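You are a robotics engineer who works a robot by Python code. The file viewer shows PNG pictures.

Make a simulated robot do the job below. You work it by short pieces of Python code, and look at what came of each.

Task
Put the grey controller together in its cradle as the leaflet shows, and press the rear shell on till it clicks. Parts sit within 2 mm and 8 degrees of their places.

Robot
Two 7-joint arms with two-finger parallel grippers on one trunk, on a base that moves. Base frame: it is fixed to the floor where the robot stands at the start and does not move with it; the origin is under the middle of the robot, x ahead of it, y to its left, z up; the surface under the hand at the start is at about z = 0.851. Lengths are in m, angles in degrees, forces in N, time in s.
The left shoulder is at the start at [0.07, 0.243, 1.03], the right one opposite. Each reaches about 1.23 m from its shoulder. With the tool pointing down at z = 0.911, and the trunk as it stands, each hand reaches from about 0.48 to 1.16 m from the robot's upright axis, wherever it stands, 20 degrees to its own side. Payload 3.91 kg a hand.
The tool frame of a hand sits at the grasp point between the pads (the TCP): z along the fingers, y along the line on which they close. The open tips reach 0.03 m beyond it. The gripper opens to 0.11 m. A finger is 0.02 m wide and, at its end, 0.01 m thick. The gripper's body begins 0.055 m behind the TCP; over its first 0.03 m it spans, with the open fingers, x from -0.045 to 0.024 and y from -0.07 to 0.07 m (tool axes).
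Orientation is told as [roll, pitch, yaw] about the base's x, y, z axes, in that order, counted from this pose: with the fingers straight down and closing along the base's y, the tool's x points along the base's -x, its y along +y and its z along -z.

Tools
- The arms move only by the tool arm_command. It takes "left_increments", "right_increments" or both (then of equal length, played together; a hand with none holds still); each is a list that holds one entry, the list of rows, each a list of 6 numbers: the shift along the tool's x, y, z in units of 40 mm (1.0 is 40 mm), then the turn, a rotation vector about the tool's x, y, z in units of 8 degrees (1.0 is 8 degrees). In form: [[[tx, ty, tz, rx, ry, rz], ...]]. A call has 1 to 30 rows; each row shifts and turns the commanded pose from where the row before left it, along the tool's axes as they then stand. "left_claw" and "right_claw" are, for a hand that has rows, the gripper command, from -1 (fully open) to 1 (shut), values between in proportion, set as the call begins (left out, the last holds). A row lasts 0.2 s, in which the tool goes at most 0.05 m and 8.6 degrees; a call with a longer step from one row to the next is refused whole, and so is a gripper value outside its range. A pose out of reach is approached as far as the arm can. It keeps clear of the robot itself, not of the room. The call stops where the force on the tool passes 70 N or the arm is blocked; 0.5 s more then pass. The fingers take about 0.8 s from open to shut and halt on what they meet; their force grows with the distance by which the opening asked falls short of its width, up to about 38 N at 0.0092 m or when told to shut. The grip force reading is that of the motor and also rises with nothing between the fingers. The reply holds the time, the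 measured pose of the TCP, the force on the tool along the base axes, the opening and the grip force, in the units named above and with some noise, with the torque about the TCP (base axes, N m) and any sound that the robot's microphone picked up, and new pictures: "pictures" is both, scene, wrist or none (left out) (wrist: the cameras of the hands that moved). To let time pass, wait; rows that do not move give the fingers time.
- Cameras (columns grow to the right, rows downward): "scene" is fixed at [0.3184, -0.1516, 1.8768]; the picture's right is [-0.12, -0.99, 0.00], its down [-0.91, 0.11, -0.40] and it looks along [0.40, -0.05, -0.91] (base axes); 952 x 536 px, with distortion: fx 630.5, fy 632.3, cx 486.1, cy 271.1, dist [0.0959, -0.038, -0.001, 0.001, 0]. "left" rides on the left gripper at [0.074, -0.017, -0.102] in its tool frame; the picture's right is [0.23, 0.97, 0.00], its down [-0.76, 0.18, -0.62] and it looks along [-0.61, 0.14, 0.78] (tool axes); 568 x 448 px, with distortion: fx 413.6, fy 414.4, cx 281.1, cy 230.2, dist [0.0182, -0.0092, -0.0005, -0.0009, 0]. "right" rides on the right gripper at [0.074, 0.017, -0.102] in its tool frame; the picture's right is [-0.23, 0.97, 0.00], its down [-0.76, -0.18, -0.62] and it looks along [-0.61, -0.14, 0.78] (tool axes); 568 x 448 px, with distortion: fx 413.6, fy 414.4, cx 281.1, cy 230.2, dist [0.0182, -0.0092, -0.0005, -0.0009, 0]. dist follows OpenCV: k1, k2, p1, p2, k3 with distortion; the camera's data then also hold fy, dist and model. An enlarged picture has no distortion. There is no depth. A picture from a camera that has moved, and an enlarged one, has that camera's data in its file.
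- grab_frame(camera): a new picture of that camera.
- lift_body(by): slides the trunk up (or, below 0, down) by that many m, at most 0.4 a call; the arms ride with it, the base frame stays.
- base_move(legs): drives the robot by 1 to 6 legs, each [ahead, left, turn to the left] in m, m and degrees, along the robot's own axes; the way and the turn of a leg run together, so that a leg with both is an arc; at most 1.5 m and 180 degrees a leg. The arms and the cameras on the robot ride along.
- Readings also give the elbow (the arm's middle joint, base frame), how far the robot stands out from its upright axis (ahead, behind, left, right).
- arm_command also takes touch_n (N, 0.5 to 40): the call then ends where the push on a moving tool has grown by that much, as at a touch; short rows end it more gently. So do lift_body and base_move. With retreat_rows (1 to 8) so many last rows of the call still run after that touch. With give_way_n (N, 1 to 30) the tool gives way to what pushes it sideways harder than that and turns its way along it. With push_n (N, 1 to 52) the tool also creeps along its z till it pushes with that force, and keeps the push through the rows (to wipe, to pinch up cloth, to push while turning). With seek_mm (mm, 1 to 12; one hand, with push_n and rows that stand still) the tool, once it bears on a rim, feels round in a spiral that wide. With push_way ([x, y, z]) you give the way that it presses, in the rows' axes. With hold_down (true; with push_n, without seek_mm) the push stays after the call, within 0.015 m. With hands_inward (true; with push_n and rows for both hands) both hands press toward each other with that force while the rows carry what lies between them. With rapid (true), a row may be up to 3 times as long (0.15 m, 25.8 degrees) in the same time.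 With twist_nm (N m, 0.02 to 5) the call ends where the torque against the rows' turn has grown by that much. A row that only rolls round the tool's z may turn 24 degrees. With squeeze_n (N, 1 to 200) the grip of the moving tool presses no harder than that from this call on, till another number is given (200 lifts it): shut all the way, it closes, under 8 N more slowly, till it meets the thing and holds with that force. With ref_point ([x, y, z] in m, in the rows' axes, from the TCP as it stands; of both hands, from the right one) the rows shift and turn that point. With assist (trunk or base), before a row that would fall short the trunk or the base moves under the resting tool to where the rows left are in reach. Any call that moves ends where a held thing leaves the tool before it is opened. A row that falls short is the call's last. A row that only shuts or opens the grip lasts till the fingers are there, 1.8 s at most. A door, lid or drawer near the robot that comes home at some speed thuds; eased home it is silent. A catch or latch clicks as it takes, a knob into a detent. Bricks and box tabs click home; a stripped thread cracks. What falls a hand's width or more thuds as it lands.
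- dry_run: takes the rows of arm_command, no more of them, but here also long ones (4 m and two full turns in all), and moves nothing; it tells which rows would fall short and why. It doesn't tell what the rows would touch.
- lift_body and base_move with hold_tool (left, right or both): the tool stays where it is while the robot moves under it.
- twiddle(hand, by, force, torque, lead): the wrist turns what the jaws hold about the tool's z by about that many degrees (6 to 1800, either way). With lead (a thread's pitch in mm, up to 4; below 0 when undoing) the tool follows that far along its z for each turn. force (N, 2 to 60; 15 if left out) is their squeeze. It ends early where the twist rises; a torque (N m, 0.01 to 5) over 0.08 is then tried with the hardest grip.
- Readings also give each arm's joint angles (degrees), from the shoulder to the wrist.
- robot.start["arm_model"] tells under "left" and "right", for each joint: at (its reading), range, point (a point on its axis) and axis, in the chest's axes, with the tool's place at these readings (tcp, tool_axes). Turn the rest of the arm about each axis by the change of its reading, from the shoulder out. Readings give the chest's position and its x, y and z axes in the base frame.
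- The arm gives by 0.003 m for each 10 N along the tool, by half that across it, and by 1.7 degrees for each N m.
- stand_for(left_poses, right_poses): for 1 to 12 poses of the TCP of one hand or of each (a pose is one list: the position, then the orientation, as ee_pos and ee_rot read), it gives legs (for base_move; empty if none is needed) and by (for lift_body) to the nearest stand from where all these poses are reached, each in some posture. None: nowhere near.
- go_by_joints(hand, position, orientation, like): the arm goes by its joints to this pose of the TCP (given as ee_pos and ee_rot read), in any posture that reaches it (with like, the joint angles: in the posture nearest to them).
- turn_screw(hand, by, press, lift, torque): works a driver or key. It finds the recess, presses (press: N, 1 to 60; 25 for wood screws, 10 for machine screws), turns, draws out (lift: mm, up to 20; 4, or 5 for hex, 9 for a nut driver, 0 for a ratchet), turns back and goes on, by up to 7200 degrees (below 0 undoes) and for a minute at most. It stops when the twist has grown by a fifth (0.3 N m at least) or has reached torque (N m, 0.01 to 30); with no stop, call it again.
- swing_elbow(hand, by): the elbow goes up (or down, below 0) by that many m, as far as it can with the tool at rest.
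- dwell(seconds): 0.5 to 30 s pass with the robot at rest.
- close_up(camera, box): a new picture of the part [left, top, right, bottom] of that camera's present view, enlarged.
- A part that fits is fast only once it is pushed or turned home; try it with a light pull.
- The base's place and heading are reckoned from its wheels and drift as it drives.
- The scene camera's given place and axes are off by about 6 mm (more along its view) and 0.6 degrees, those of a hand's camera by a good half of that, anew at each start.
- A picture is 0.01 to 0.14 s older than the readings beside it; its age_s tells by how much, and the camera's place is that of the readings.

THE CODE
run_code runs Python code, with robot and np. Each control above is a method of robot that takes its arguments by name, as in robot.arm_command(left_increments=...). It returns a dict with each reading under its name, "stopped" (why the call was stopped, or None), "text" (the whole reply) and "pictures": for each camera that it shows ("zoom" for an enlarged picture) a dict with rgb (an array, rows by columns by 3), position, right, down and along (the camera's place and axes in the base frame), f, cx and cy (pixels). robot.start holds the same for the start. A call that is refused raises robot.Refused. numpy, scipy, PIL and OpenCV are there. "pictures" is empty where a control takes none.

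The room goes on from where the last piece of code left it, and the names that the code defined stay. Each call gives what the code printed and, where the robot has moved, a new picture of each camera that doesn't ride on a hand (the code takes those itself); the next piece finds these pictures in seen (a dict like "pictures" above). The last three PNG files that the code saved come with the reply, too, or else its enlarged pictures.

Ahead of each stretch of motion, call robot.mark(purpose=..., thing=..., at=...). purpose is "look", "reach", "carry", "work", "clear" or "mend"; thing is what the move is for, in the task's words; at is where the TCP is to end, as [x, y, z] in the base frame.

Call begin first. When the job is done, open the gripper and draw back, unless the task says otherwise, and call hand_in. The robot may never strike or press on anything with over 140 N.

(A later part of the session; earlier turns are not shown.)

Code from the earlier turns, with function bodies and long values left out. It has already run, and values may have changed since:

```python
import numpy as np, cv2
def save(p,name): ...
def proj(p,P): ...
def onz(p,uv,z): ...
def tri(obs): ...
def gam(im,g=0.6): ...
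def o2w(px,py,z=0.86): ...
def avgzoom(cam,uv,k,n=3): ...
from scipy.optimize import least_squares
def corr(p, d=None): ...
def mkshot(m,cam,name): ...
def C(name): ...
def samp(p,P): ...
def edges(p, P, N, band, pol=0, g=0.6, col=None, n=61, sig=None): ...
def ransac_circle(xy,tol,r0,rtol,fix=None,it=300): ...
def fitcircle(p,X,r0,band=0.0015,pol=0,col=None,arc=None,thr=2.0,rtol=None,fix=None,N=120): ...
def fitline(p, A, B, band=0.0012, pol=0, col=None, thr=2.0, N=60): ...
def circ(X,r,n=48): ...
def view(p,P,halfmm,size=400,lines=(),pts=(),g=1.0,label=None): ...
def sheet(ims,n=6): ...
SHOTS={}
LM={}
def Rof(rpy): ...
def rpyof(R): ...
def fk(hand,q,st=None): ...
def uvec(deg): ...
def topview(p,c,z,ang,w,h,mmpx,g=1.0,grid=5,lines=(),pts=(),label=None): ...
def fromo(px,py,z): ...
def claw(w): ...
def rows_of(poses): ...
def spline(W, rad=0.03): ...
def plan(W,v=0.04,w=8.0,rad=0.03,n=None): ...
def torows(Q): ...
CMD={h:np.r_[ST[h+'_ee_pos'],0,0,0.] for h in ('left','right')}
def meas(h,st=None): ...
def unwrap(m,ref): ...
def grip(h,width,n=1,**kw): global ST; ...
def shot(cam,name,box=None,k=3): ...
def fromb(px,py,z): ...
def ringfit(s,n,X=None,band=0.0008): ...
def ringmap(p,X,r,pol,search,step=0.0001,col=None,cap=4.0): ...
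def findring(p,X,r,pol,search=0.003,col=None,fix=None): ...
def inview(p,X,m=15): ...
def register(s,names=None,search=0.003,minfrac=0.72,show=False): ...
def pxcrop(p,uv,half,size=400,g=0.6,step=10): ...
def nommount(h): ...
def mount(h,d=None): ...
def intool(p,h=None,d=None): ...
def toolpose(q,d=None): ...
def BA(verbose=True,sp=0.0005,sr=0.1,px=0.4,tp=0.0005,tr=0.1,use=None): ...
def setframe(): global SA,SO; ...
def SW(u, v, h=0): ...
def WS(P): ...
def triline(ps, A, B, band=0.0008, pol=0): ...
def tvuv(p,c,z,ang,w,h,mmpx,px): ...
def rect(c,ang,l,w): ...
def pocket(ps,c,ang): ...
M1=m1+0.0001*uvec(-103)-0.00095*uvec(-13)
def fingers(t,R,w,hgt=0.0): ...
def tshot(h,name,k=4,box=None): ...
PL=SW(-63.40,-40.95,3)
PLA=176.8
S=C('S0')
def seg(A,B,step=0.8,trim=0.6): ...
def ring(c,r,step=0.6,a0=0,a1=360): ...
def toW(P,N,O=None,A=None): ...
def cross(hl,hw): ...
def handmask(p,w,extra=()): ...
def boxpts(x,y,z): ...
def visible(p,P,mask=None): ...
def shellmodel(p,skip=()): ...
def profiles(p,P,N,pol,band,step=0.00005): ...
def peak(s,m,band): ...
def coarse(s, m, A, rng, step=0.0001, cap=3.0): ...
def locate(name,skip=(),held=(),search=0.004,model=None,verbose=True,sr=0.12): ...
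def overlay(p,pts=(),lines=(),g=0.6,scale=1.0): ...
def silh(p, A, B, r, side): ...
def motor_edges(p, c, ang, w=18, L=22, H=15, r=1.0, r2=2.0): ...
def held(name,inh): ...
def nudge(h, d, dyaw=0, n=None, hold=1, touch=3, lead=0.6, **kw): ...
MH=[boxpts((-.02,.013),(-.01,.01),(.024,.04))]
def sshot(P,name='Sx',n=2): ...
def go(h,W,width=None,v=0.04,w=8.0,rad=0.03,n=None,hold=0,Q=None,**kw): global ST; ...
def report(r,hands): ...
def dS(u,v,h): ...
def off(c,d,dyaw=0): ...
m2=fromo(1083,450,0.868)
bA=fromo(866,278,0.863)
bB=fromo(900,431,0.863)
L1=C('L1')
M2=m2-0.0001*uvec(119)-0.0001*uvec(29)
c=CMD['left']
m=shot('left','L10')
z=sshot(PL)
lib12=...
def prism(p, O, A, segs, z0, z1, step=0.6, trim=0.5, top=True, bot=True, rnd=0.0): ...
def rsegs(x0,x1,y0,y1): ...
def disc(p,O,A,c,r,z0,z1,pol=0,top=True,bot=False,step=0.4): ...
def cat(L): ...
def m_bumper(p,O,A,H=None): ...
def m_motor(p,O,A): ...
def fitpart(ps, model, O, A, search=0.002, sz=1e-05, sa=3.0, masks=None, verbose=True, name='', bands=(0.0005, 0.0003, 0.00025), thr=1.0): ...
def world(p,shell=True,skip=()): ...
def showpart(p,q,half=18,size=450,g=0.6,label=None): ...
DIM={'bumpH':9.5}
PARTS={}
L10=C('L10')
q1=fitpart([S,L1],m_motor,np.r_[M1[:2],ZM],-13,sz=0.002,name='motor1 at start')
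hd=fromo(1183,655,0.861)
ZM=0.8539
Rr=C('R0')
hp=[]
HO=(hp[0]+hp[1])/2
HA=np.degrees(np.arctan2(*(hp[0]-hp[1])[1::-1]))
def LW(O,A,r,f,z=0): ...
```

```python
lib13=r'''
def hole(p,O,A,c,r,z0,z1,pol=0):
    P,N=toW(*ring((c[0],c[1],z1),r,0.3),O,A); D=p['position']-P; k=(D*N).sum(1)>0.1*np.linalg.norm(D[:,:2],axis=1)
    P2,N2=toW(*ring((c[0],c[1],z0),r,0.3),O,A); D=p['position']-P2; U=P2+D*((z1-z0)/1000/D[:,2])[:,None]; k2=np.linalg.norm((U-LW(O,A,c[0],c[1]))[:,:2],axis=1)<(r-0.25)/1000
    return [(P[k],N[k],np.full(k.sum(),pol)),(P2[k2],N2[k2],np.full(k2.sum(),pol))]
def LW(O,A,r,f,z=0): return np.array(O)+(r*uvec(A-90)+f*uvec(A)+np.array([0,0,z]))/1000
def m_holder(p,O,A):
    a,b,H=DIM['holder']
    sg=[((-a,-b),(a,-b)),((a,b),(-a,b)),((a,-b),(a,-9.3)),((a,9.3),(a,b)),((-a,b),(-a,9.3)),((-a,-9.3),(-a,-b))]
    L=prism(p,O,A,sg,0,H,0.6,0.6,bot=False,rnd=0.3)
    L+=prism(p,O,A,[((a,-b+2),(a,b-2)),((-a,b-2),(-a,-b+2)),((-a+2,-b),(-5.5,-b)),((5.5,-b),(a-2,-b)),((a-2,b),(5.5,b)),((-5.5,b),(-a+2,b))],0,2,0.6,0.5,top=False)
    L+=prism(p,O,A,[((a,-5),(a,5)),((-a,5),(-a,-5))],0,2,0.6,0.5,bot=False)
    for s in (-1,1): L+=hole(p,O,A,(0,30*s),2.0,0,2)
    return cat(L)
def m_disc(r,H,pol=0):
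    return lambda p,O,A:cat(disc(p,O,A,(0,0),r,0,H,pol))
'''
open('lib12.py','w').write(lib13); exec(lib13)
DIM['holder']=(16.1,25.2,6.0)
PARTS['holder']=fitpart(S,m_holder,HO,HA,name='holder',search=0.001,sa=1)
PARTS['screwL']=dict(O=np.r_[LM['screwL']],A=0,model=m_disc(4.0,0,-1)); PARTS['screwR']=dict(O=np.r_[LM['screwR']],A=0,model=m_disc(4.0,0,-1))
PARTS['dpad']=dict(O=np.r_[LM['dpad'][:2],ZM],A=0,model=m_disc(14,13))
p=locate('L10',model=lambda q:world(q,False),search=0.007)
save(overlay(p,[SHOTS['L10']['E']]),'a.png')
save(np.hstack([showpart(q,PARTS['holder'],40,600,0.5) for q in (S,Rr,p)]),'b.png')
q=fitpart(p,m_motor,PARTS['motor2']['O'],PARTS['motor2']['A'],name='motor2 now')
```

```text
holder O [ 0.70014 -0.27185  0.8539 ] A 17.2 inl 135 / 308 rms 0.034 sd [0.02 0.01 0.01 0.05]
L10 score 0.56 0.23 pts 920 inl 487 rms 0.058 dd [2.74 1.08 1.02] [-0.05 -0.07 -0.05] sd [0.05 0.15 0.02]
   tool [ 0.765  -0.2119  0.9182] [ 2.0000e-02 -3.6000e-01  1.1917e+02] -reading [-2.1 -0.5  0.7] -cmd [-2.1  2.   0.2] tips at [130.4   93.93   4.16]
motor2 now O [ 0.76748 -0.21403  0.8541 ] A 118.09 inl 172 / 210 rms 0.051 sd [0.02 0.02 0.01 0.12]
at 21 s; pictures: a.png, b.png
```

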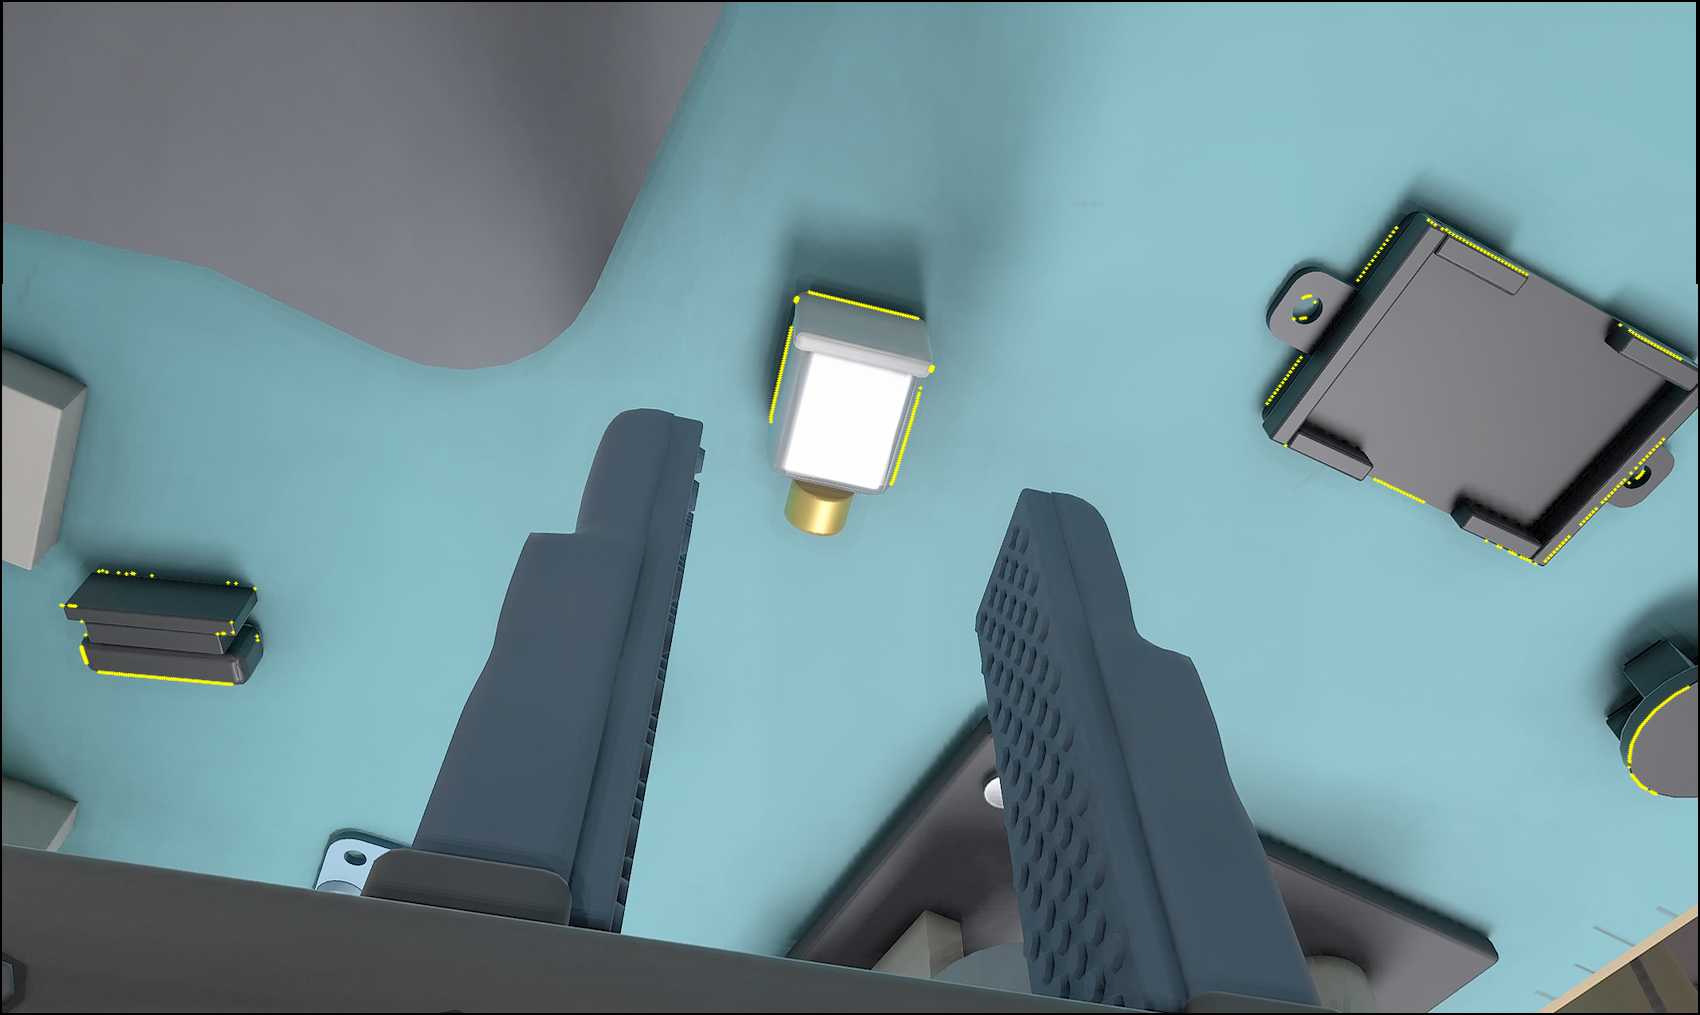

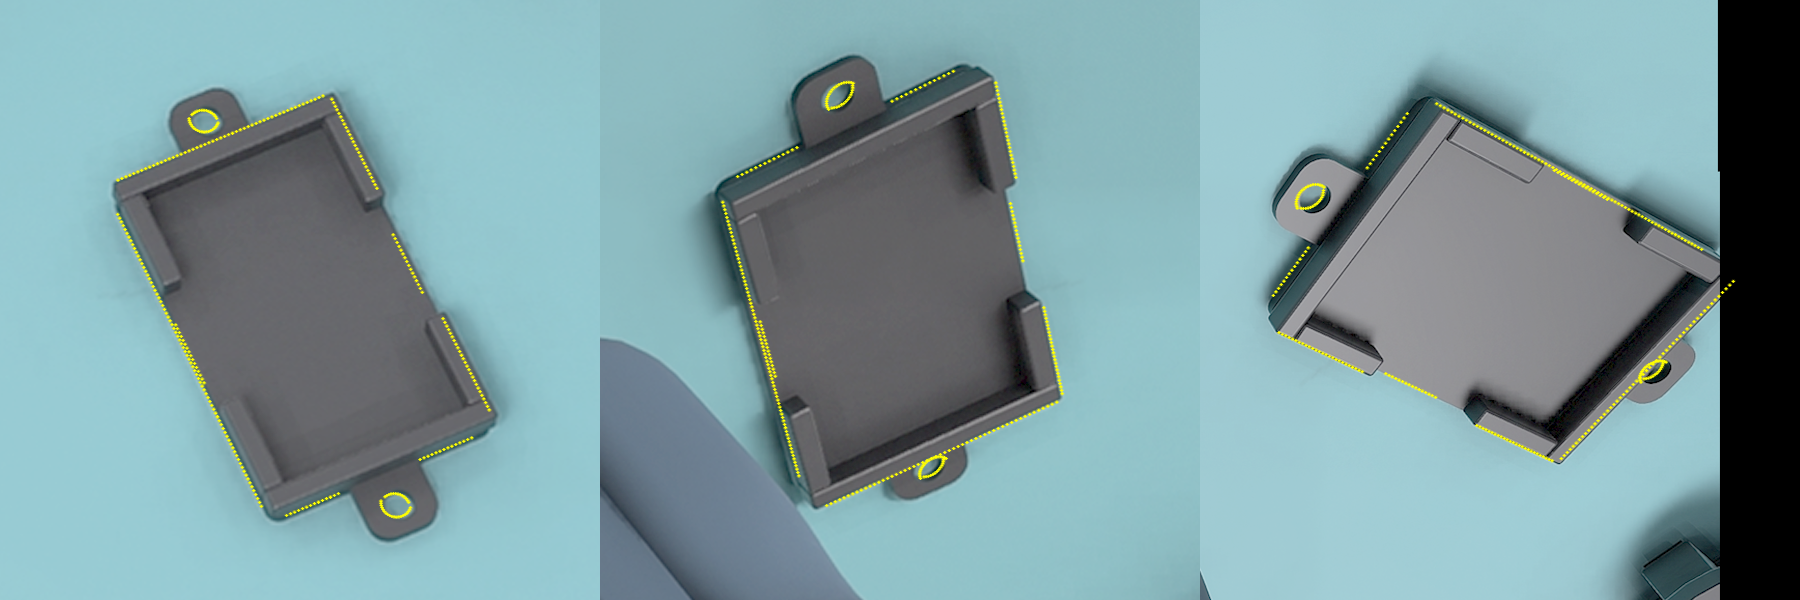

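```python
def tpose(name):
    t,R=toolpose(C(name)); return t,R,unwrap(np.r_[t,rpyof(R)],SHOTS[name]['cmd'])[5]
t,R,yaw=tpose('L10')
tg=np.r_[q['O'][:2],ZM+0.014-0.006+0.0298]
robot.mark(purpose='reach',thing='second motor',at=[float(v) for v in tg])
r=nudge('left',tg-t,118.2-yaw,touch=4,n=6)
m=shot('left','L11'); p=locate('L11',model=lambda q:world(q,False),search=0.006)
q=fitpart(p,m_motor,PARTS['motor2']['O'],PARTS['motor2']['A'],name='motor2 now',masks=[handmask(m,r['left_width'])])
t,R,yaw=tpose('L11'); print(R.T@(q['O']-t)*1e3)
save(overlay(p,[m['E']]),'a.png')
```

```text
7 rows
left t 23.0 pos [ 0.7693 -0.2156  0.8924] rot [-3.000e-01 -1.000e-01  1.182e+02] | -cmd [-0.3  0.4  0.9] [-0.3 -0.1  0.2] F [0.1, -0.5, 0.0] M [0.02, 0.02, -0.01] w 0.0363 grip 0.0 q [99.2, 6.4, -95.2, 83.4, -81.1, 86.7, 14.6]
   ["left joints allow a turn about the tool's z of: [180.0, -160.0]"]
L11 score 0.6 0.26 pts 726 inl 394 rms 0.054 dd [1.81 0.14 1.29] [-0.04 -0.1   0.02] sd [0.08 0.22 0.05]
   tool [ 0.7675 -0.2151  0.8931] [-3.1000e-01 -9.0000e-02  1.1816e+02] -reading [-1.8  0.5  0.7] -cmd [-2.1  0.9  1.6] tips at [134.17  95.9  -20.9 ]
motor2 now O [ 0.76832 -0.21539  0.8541 ] A 118.4 inl 154 / 210 rms 0.04 sd [0.02 0.02 0.01 0.13]
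[ 0.68448571 -0.33312372 39.02362506]
at 23 s; pictures: scene, a.png
```

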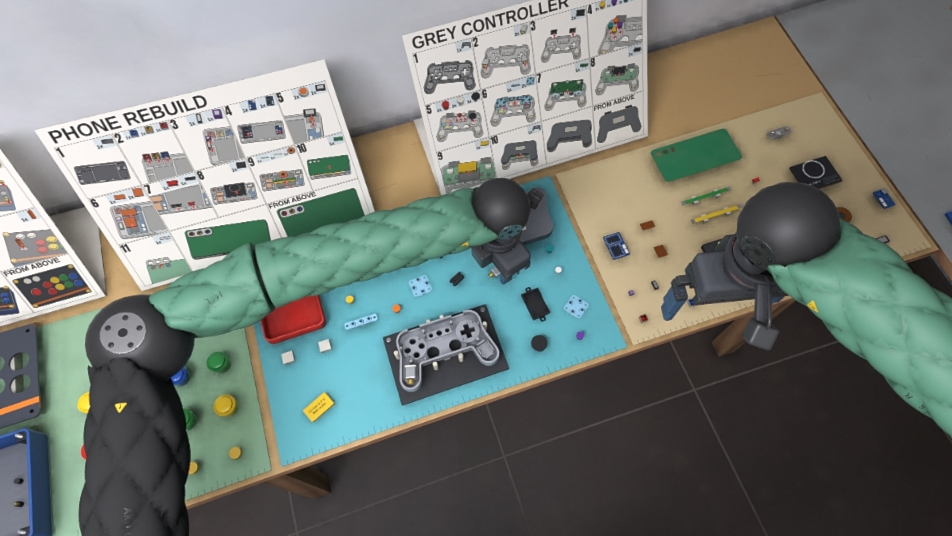

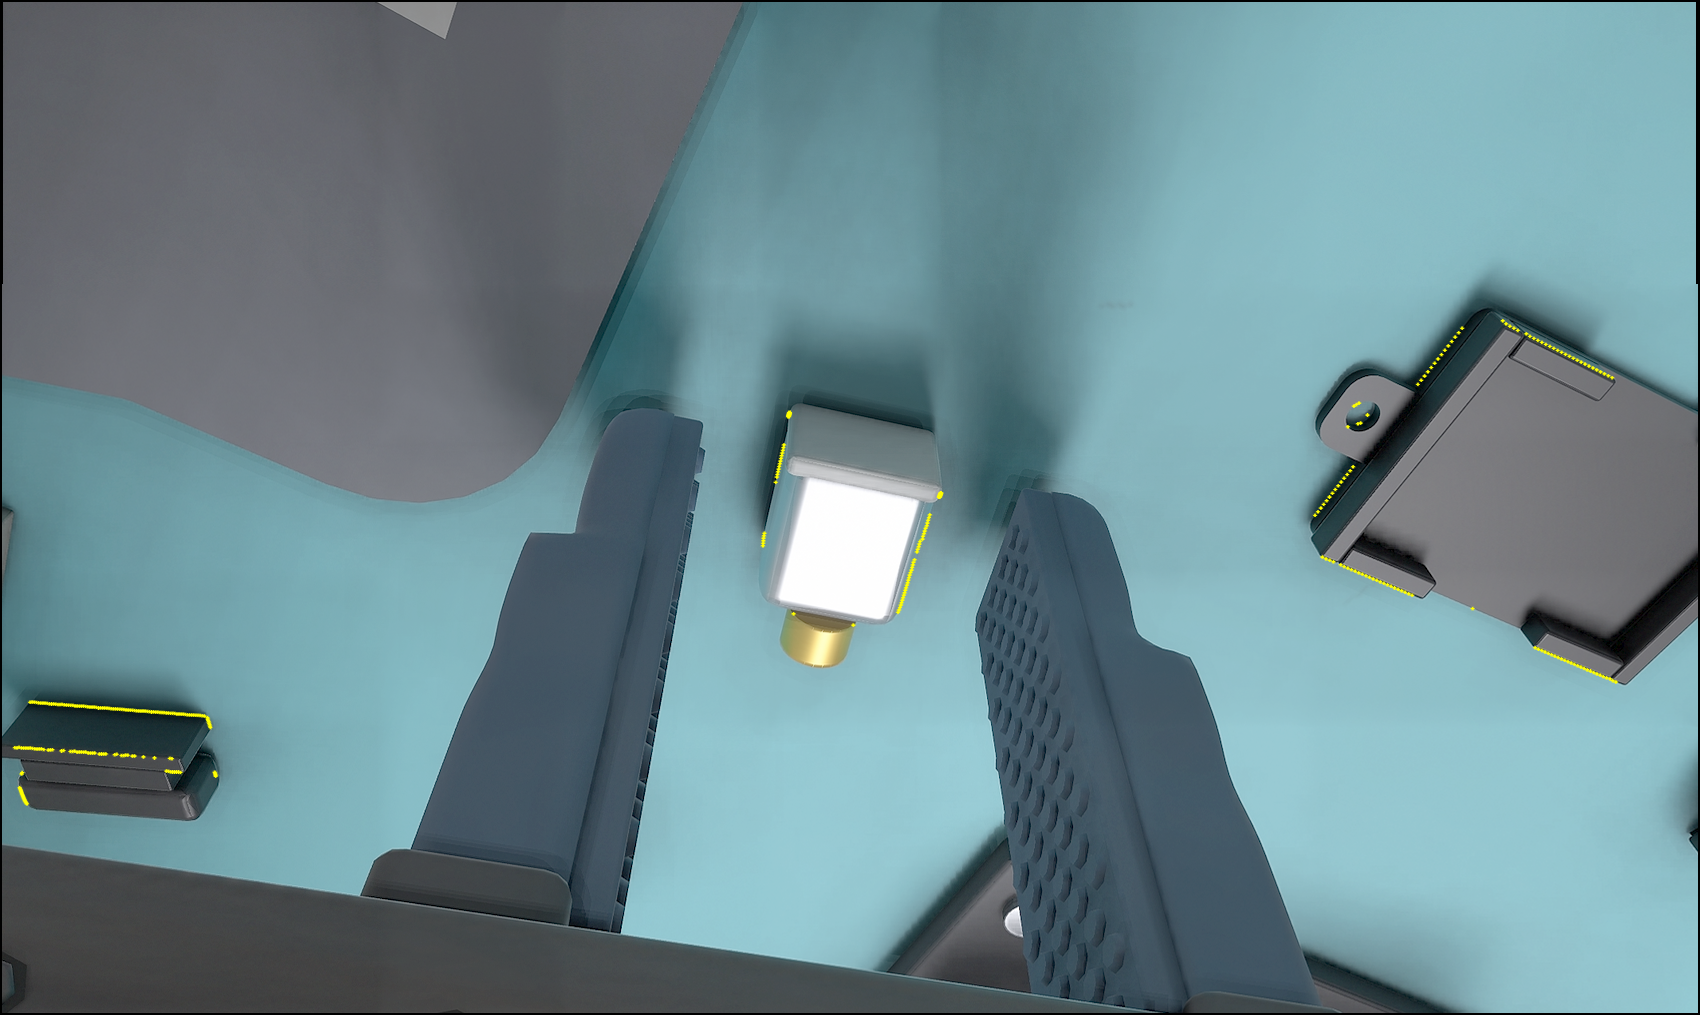

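```python
r=grip('left',0.0,squeeze_n=15)
PARTS.pop('motor2')
PRA=2*SA+360-PLA; PR=SW(63.4,-40.95,2.7); print(PRA)
tg=PR+0.0007*uvec(PRA); c=CMD['left']
robot.mark(purpose='carry',thing='second motor to the right pocket',at=[float(tg[0]),float(tg[1]),0.926])
tg=tg-np.array([-0.0012,0.0008,0])
r=go('left',[off(c,[0,0,0.045],8),[0.69,-0.19,0.962,0,0,165],[tg[0],tg[1],0.952,0,0,PRA-4],[tg[0],tg[1],0.939,0,0,PRA]],w=8.0,v=0.03,hold=1)
m=shot('left','L12',[110,0,480,230],k=4); p=locate('L12',held=MH,search=0.006)
def fitheld(name,model,inh,dyaw=0,sz=0.002,search=0.0015,label='held',mask=True,**kw):
    p=C(name); t,R,yaw=tpose(name); sh=SHOTS[name]
    mk=handmask(sh,sh['st'][sh['cam']+'_width']+0.0015) if mask else None
    q=fitpart(p,model,t+R@np.array(inh)/1000,yaw+dyaw,search=search,sz=sz,masks=[mk],name=label,**kw)
    q['inh']=R.T@(q['O']-t)*1e3; q['dyaw']=q['A']-yaw; print('   in hand',q['inh'].round(2),round(q['dyaw'],2),' shell',WS(q['O']).round(2),round(q['A']-SA,2)); return q
for s_ in ('L6','L7','L12'):
    q=fitheld(s_,m_motor,(0.6,-0.3,38.7),mask=False); q=fitheld(s_,m_motor,(0.6,-0.3,38.7),mask=False,sz=1e-5)
save(overlay(p,[m['E'],q['E']]),'a.png')
```

```text
left t 24.6 pos [ 0.7695 -0.2153  0.8924] rot [  0.    0.  118.3] | -cmd [-0.1  0.7  0.9] [0.  0.  0.3] F [0.5, 0.8, 2.3] M [0.02, 0.01, 0.01] w 0.0172 grip 13.7 q [99.1, 6.4, -95.1, 83.3, -80.9, 86.7, 14.4]
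   ["left joints allow a turn about the tool's z of: [180.0, -160.0]"]
208.3335811833919
15 rows
left t 27.8 pos [ 0.6196 -0.1741  0.9378] rot [ 2.000e-01 -1.000e-01  2.086e+02] | -cmd [ 0.3  2.7 -1.2] [ 0.2 -0.1  0.3] F [-0.8, -0.3, 0.0] M [-0.01, 0.02, 0.0] w 0.0172 grip 13.7 q [109.1, 12.8, -98.5, 105.7, -73.4, 80.9, 118.9]
   ["left joints allow a turn about the tool's z of: [290.0, -90.0]"]
L12 score 0.47 0.13 pts 614 inl 492 rms 0.056 dd [-1.08  2.94  1.38] [-0.02  0.12 -0.15] sd [0.28 0.2  0.15]
   tool [ 0.6196 -0.1749  0.9394] [ 1.600e-01 -1.900e-01  2.087e+02] -reading [ 0.  -0.8  1.6] -cmd [0.4 2.  0.4] tips at [ 62.9  -39.92  25.36]
held O [ 0.59    -0.05085  0.91135] A 177.6 inl 143 / 210 rms 0.049 sd [0.11 0.04 0.22 0.14]
   in hand [ 0.69 -0.16 38.46] 0.73  shell [-64.69 -41.8   27.12] 165.03
held O [ 0.58992 -0.05089  0.91111] A 177.62 inl 156 / 210 rms 0.054 sd [0.02 0.02 0.01 0.14]
   in hand [ 0.62 -0.12 38.7 ] 0.76  shell [-64.67 -41.88  26.89] 165.05
held O [ 0.591   -0.05225  0.89536] A 176.99 inl 158 / 206 rms 0.034 sd [0.07 0.03 0.13 0.12]
   in hand [ 0.78 -0.23 38.48] 0.35  shell [-63.11 -41.12  11.13] 164.43
held O [ 0.59089 -0.05229  0.89514] A 177.02 inl 137 / 206 rms 0.036 sd [0.02 0.02 0.01 0.12]
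   in hand [ 0.67 -0.18 38.7 ] 0.37  shell [-63.09 -41.24  10.91] 164.45
held O [ 0.61882 -0.17556  0.89903] A 209.01 inl 150 / 210 rms 0.026 sd [0.05 0.06 0.13 0.12]
   in hand [-0.92  0.12 40.36] 0.31  shell [ 63.31 -40.79  14.8 ] 196.44
held O [ 0.61933 -0.17487  0.90068] A 209.08 inl 140 / 210 rms 0.025 sd [0.02 0.02 0.01 0.12]
   in hand [-0.14 -0.24 38.7 ] 0.38  shell [ 62.74 -40.14  16.45] 196.51
at 28 s; pictures: scene, a.png
```

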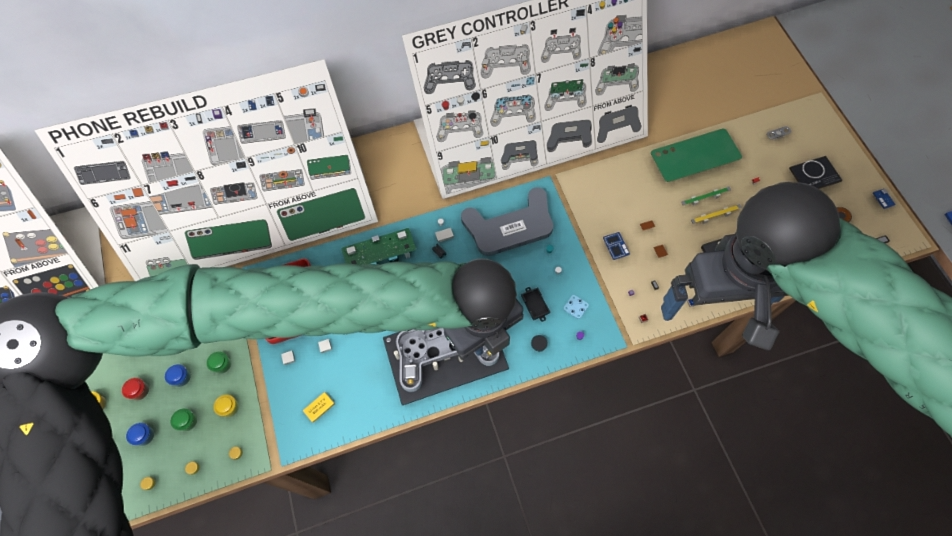

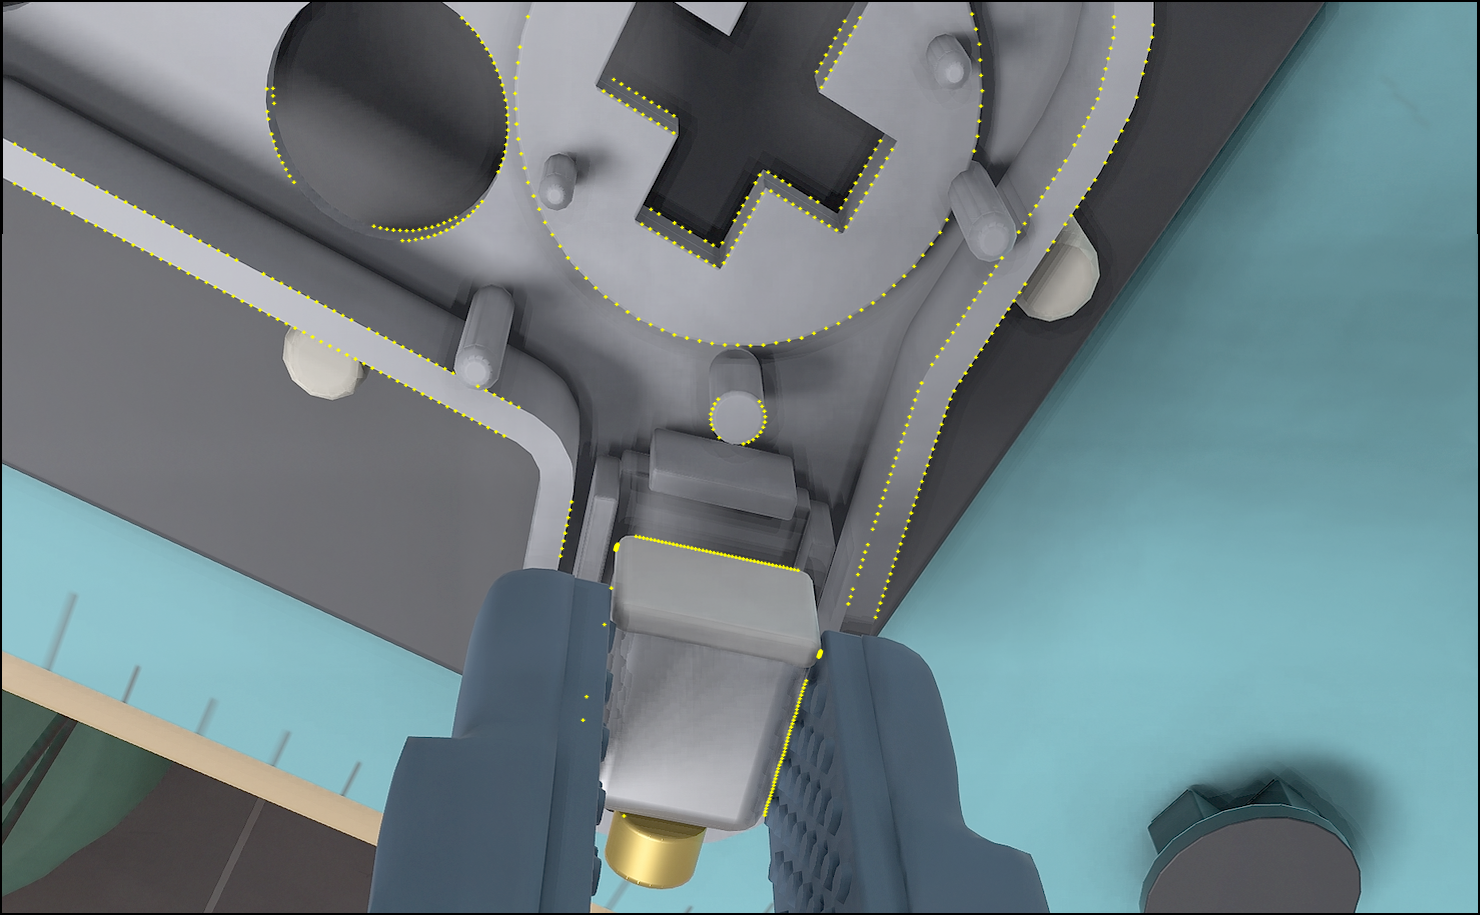

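```python
INH=np.array([-0.25,-0.2,38.9])/1000
d=SW(63.33,-40.7,2.0)-held('L12',INH); print(d*1e3)
r=nudge('left',d,-0.6,n=6,lead=0.35)
m=shot('left','L13',[110,0,480,230],k=4); p=locate('L13',held=MH,search=0.006)
print(WS(held('L13',INH)))
save(overlay(p,[],[(rect(SW(63.35,-40.8,7),PRA,23.6,19.6),(0,255,0))]),'a.png')
```

```text
[ -0.34009074  -0.61079035 -14.25630979]
7 rows
left t 29.4 pos [ 0.6194 -0.1759  0.9302] rot [-1.00e-01 -2.00e-01  2.08e+02] | -cmd [ 0.5  1.5 -1.2] [-0.1 -0.2  0.3] F [0.0, 0.4, -0.6] M [0.03, 0.0, 0.0] w 0.0172 grip 13.8 q [109.1, 12.5, -99.3, 105.8, -73.5, 80.1, 118.4]
   ["left joints allow a turn about the tool's z of: [290.0, -90.0]", 'stopped in row 6 (left hand): the force on the tool changed by as much as was asked; the commanded pose now li']
L13 score 0.51 0.13 pts 584 inl 482 rms 0.059 dd [-0.2   1.81  2.02] [-0.01  0.13 -0.06] sd [0.27 0.2  0.14]
   tool [ 0.619  -0.1764  0.9307] [-3.0000e-02 -1.6000e-01  2.0809e+02] -reading [-0.4 -0.5  0.5] -cmd [ 0.1  1.  -0.7] tips at [ 64.22 -40.88  16.65]
[ 64.09565682 -41.20361746   7.55077188]
at 29 s; pictures: scene, a.png
```

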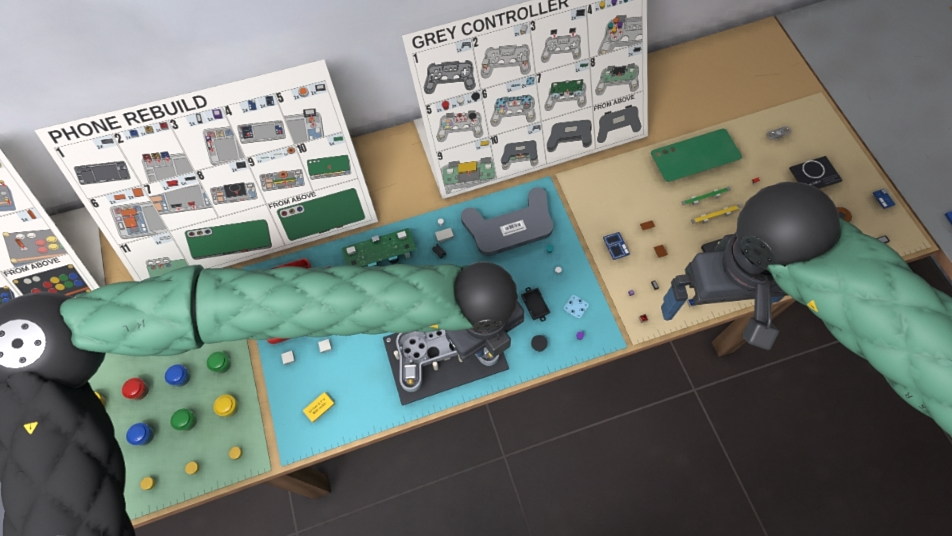

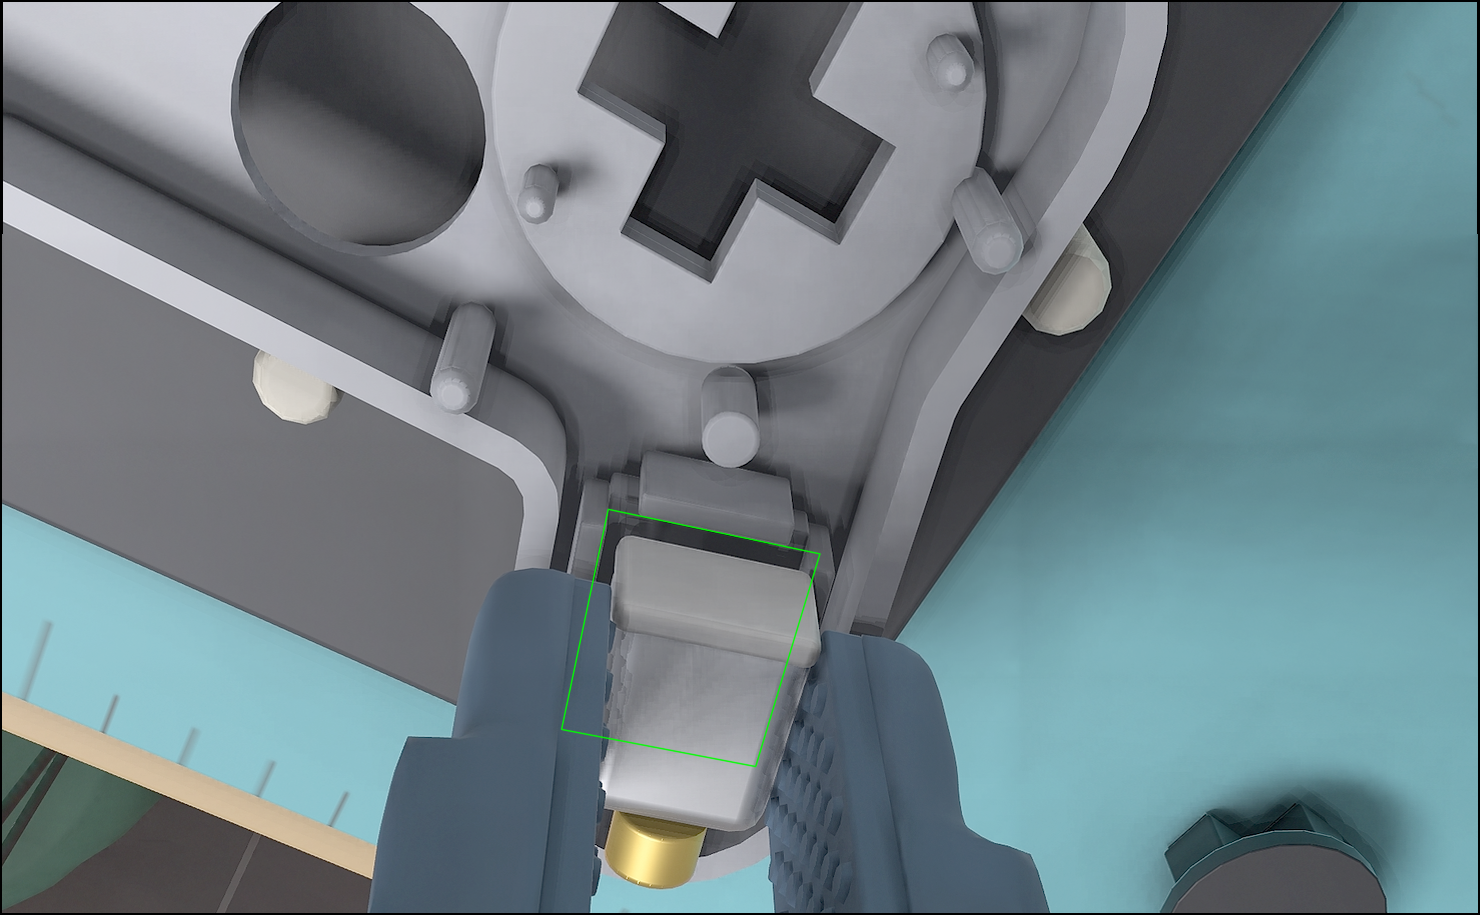

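```python
def slip(h,lat,dz,dyaw=0,touch=4,step=1.5,pre=2,hold=1,up=0.0,**kw):
    # sideways first (mm, shell frame), then straight down by dz mm
    c=CMD[h].copy(); Q=[off(c,dS(lat[0],lat[1],up),dyaw)]*pre
    n=max(1,int(np.ceil(abs(dz+up)/step)))
    Q+=[off(c,dS(lat[0],lat[1],up-(dz+up)*(i+1)/n),dyaw) for i in range(n)]
    return go(h,None,Q=Q,hold=hold,touch_n=touch,**kw)
r=slip('left',(-0.75,0.48),5.4)
m=shot('left','L14',[110,0,480,230],k=4); p=locate('L14',held=MH,search=0.006)
print(WS(held('L14',INH)))
save(overlay(p,[],[(rect(SW(63.35,-40.8,7),PRA,23.6,19.6),(0,255,0))],scale=0.7),'a.png')
```

```text
7 rows
left t 31.3 pos [ 0.6191 -0.1732  0.9248] rot [ 0.00e+00 -1.00e-01  2.08e+02] | -cmd [-0.1  3.4 -1.2] [ 0.  -0.1  0.3] F [-0.8, 0.5, 1.0] M [0.03, -0.01, -0.01] w 0.0172 grip 13.5 q [108.8, 12.6, -99.6, 106.1, -73.9, 79.8, 118.5]
   ["left joints allow a turn about the tool's z of: [290.0, -90.0]", 'stopped in row 7 (left hand): the force on the tool changed by as much as was asked; the commanded pose now li']
L14 score 0.41 0.12 pts 631 inl 502 rms 0.062 dd [0.75 1.99 1.73] [ 0.12  0.27 -0.45] sd [0.25 0.2  0.11]
   tool [ 0.6194 -0.1749  0.9253] [-2.0000e-01 -1.0000e-02  2.0843e+02] -reading [ 0.3 -1.7  0.5] -cmd [ 0.1  1.7 -0.7] tips at [ 62.69 -40.15  11.25]
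[ 62.53564799 -40.45509985   2.15012919]
at 31 s; pictures: scene, a.png
```

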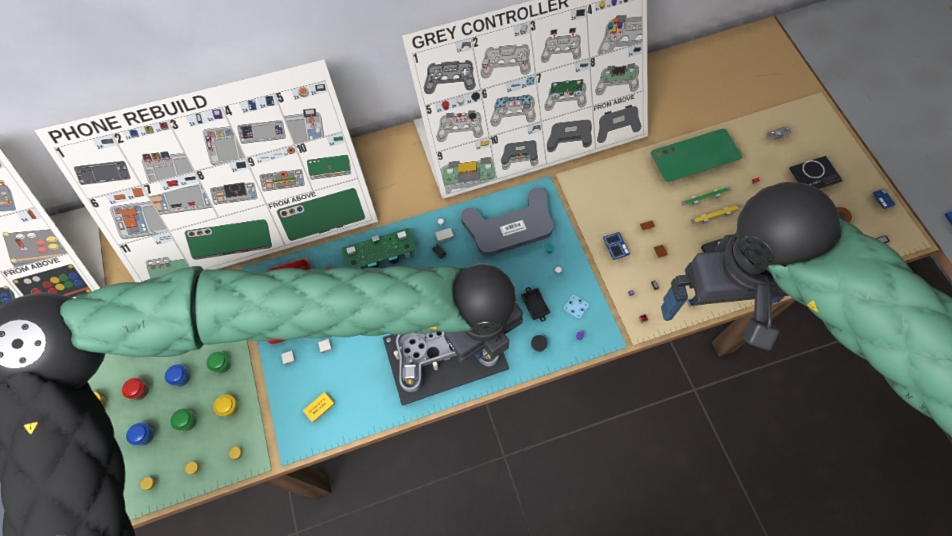

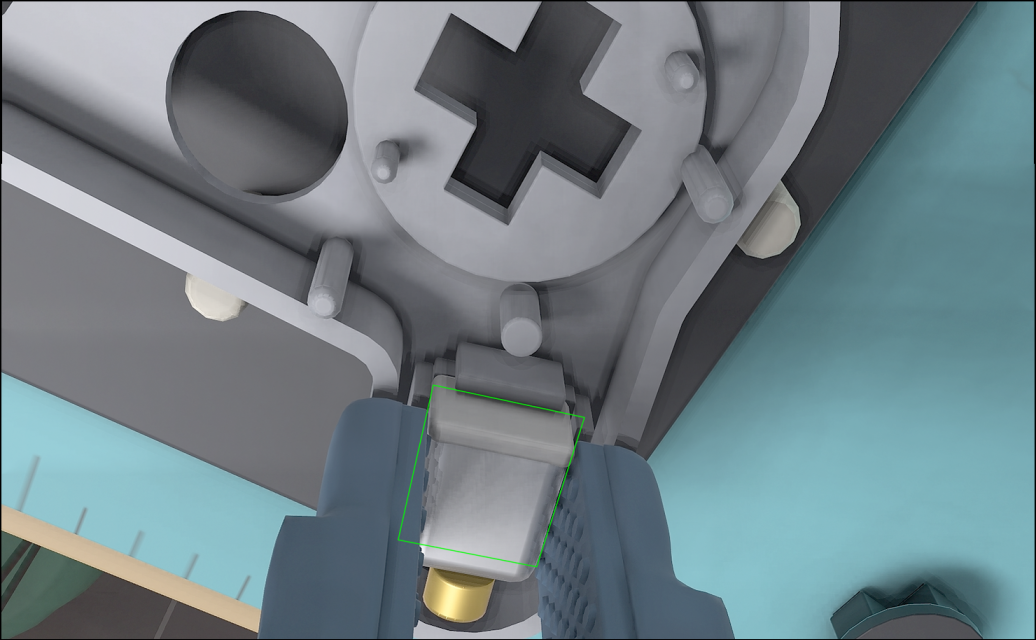

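```python
lib14=r'''
def m_mem(p,O,A):
    L=[]
    for c in ((12,0),(-12,0),(0,12),(0,-12)): L+=disc(p,O,A,c,2.4,0,DIM['memdot'],1,step=0.25)
    return cat(L)
def m_strip(p,O,A):
    L=[]
    for c in ((14,0),(-14,0),(0,0)): L+=disc(p,O,A,c,2.4,0,DIM['memdot'],1,step=0.25)
    return cat(L)
def m_top(a,b,H):
    def f(p,O,A):
        L=prism(p,O,A,rsegs(-a,a,-b,b),0,H,0.6,0.8,bot=False); return cat([(P,N,pol-1) for P,N,pol in L])
    return f
def m_btn(r,H=13.0):
    def f(p,O,A):
        (P,N,pol),=disc(p,O,A,(0,0),r,0,H); return P,N,pol
    return f
'''
open('lib13.py','w').write(lib14); exec(lib14)
DIM['memdot']=4.1
BR={}
ims=[]
for n,px,r_ in (('orange',(611.5,479),6.5),('yellow',(433.5,372),6.5),('red',(383.5,208),6),('purple',(1310,848),6.5),('teal',(1339,428),6.5),('white1',(918,138),5.5),('white2',(1335,539),5.5)):
    f=findring(S,fromo(*px,ZM+0.0131),r_/1000,0,0.0015); BR[n]=r_
    print(n,f['X'].round(5),round(f['r']*1e3,2),round(f['frac'],2))
    PARTS[n]=dict(O=np.r_[f['X'][:2],ZM],A=0,model=m_btn(r_,13.1)); ims.append(showpart(S,PARTS[n],14,300,0.9,n))
PARTS['memA']=fitpart(S,m_mem,np.r_[fromo(738.7,411,0.858)[:2],ZM],SA+3.3,name='memA')
PARTS['memB']=fitpart(S,m_mem,np.r_[fromo(1344,723,0.858)[:2],ZM],SA+36,name='memB')
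PARTS['strip']=fitpart(S,m_strip,np.r_[LM['strip1'][:2],LM['strip1'][2]-0.0041],SA,name='strip')
for n in ('memA','memB','strip'): ims.append(showpart(S,PARTS[n],30,300,0.9,n))
save(sheet(ims,5),'a.png')
b1=fromo(286,538,0.862); b3=fromo(913,207,0.862)
save(np.hstack([topview(p_,b1,0.862,SA,36,36,0.08) for p_ in (S,C('L0'),C('L1'))]+[topview(S,b3,0.862,SA,36,36,0.08)]),'b.png'); print(b1,b3)
```

```text
orange [ 0.71507 -0.03169  0.867  ] 6.48 0.95
yellow [0.74102 0.04767 0.867  ] 6.51 0.98
red [0.80126 0.08205 0.867  ] 5.96 0.89
purple [ 0.63202 -0.33782  0.867  ] 6.48 0.92
teal [ 0.7991  -0.31179  0.867  ] 6.48 0.94
white1 [ 0.87554 -0.12132  0.867  ] 5.41 1.0
white2 [ 0.75535 -0.32036  0.867  ] 5.41 1.0
memA O [ 0.75655 -0.07479  0.8539 ] A 16.24 inl 240 / 240 rms 0.038 sd [0.01 0.01 0.01 0.06]
memB O [ 0.68709 -0.34161  0.8539 ] A 48.63 inl 240 / 240 rms 0.041 sd [0.01 0.01 0.01 0.06]
strip O [0.69866 0.02997 0.86188] A 12.56 inl 180 / 180 rms 0.036 sd [0.01 0.02 0.01 0.07]
[0.66447505 0.09176177 0.862     ] [ 0.85053205 -0.12553678  0.862     ]
at 31 s; pictures: a.png, b.png
```

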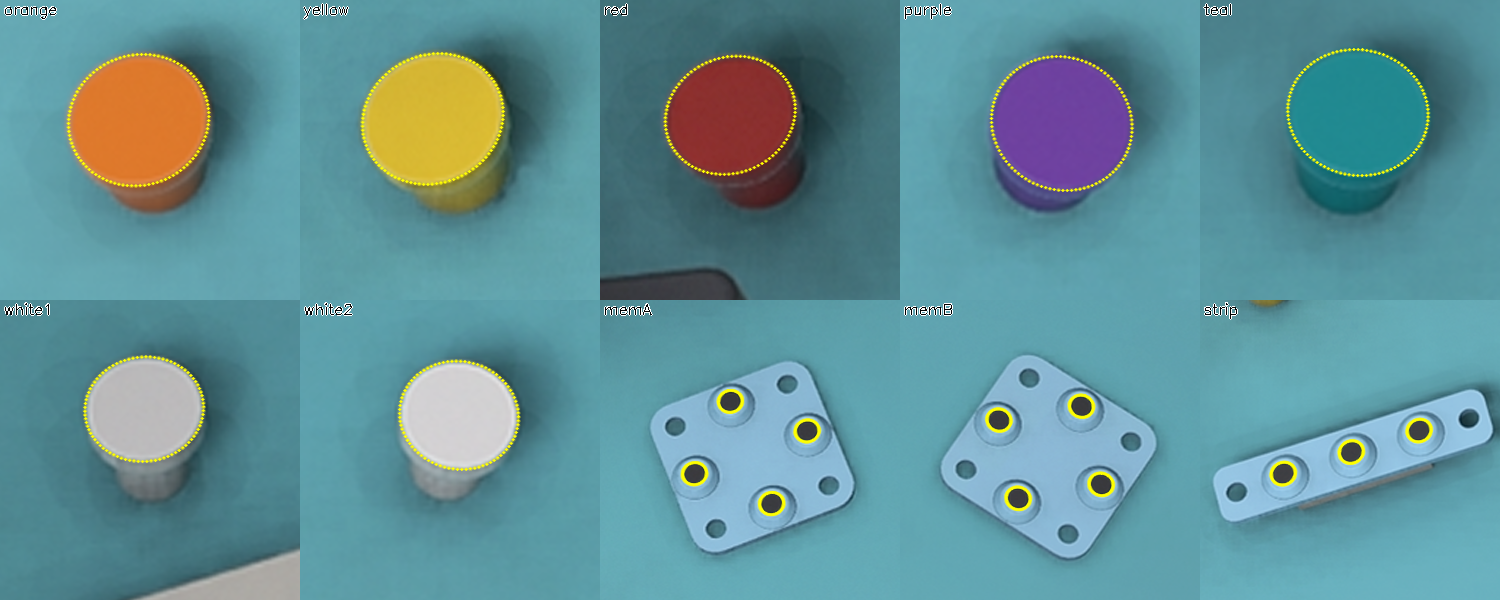

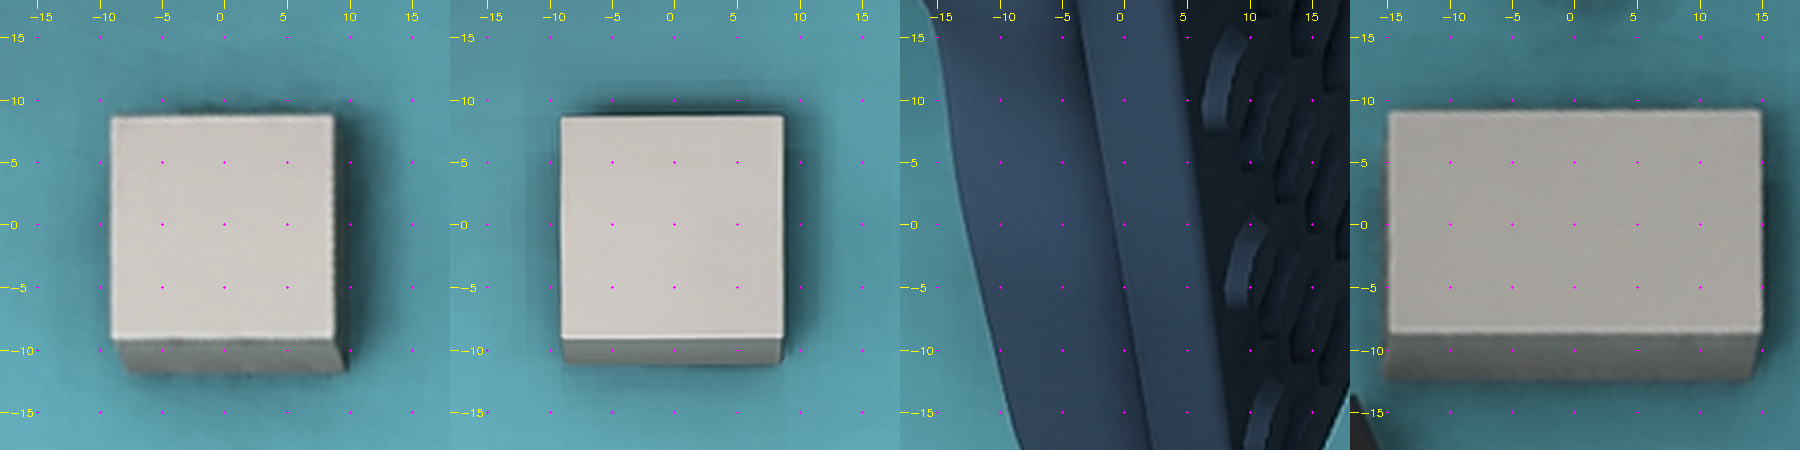

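```python
for n in ('white1','white2'): BR[n]=5.4; PARTS[n]['model']=m_btn(5.4,13.1)
PARTS['block1']=fitpart(S,m_top(9,9,8),np.r_[b1[:2],ZM],SA,name='block1',sa=1,search=0.001)
PARTS['block2']=fitpart(S,m_top(9,9,8),np.r_[fromo(133,538,0.862)[:2],ZM],SA,name='block2',sa=1,search=0.001)
PARTS['block3']=fitpart(S,m_top(15,9,8),np.r_[b3[:2],ZM],SA,name='block3',sa=1,search=0.001)
robot.mark(purpose='clear',thing='second motor',at=[0.6194,-0.1749,0.96])
r=grip('left',0.027)
q=PARTS['bumpA']; gA=LW(q['O'],q['A'],-2,2.25); yawA=q['A']+90
BIAS={'left':np.array([-0.0010,0.0012,0.0005]),'right':np.zeros(3)}
tg=gA-BIAS['left']; c=CMD['left']
robot.mark(purpose='reach',thing='first shoulder button',at=[float(gA[0]),float(gA[1]),0.888])
r=go('left',[off(c,[0,0,0.04]),[tg[0]-0.015,tg[1]-0.005,0.955,0,0,yawA-0.5],[tg[0],tg[1],0.912,0,0,yawA]],width=0.021,v=0.035,rad=0.025,hold=2)
m=shot('left','L15'); GOOD=lambda q:world(q,False,skip=('holder','bumpA','bumpB'))
p=locate('L15',model=GOOD,search=0.006)
save(overlay(p,[m['E']]),'a.png')
z=sshot(SW(0,-10)); 
def shellfit(z,skip=()):
    return fitpart(z,lambda p,O,A:(lambda P,N,pol:toW(WS(P),np.c_[N@uvec(SA-90),N@uvec(SA),N[:,2]],O,A)+(pol,))(*shellmodel(p,skip)),SO,SA,search=0.001,sa=1,name='shell')
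q=shellfit(z); print(WS(q['O']).round(2),q['A']-SA)
save(topview(z,SW(0,-15),SO[2]+0.0167,SA,180,110,0.15,grid=0,lines=[rect(SW(-63.35,-40.8,16.7),PLA,22,18),rect(SW(63.35,-40.8,16.7),PRA,22,18)]),'b.png')
```

```text
block1 O [0.6643  0.09193 0.8539 ] A 12.72 inl 115 / 120 rms 0.064 sd [0.02 0.03 0.01 0.19]
block2 O [0.65079 0.15244 0.8539 ] A 12.77 inl 110 / 120 rms 0.066 sd [0.02 0.03 0.01 0.21]
block3 O [ 0.85084 -0.12551  0.8539 ] A 12.58 inl 150 / 160 rms 0.063 sd [0.02 0.02 0.01 0.12]
left t 32.1 pos [ 0.6178 -0.1737  0.9232] rot [-1.00e-01 -2.00e-01  2.08e+02] | -cmd [-1.4  2.9 -2.8] [-0.1 -0.2  0.3] F [0.3, -0.1, 0.8] M [0.0, 0.0, -0.02] w 0.0273 grip 0.1 q [108.8, 12.6, -99.6, 106.0, -73.9, 79.9, 118.5]
   ["left joints allow a turn about the tool's z of: [290.0, -90.0]"]
12 rows
left t 34.6 pos [ 0.8177 -0.1109  0.9098] rot [0.000e+00 1.000e-01 2.154e+02] | -cmd [-0.7  4.3 -2.2] [0.  0.1 0. ] F [1.1, -0.4, -0.4] M [0.0, 0.02, -0.01] w 0.021 grip 0.1 q [104.9, 14.1, -102.3, 84.4, -75.2, 82.7, 103.3]
   ["left joints allow a turn about the tool's z of: [270.0, -70.0]"]
L15 score 0.72 0.1 pts 462 inl 402 rms 0.055 dd [-0.48  0.53  1.  ] [-0.12  0.29  0.17] sd [0.17 0.22 0.06]
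   tool [ 0.8165 -0.1115  0.9104] [3.1000e-01 2.0000e-02 2.1539e+02] -reading [-1.2 -0.6  0.6] -cmd [-1.9  3.8 -1.6] tips at [ 43.9  166.16  -3.67]
shell O [ 0.64453 -0.1046   0.88423] A 12.01 inl 2173 / 2305 rms 0.037 sd [0.01 0.   0.01 0.01]
[-0.36 -0.26  0.  ] -0.5577967991961739
at 35 s; pictures: scene, a.png, b.png
```

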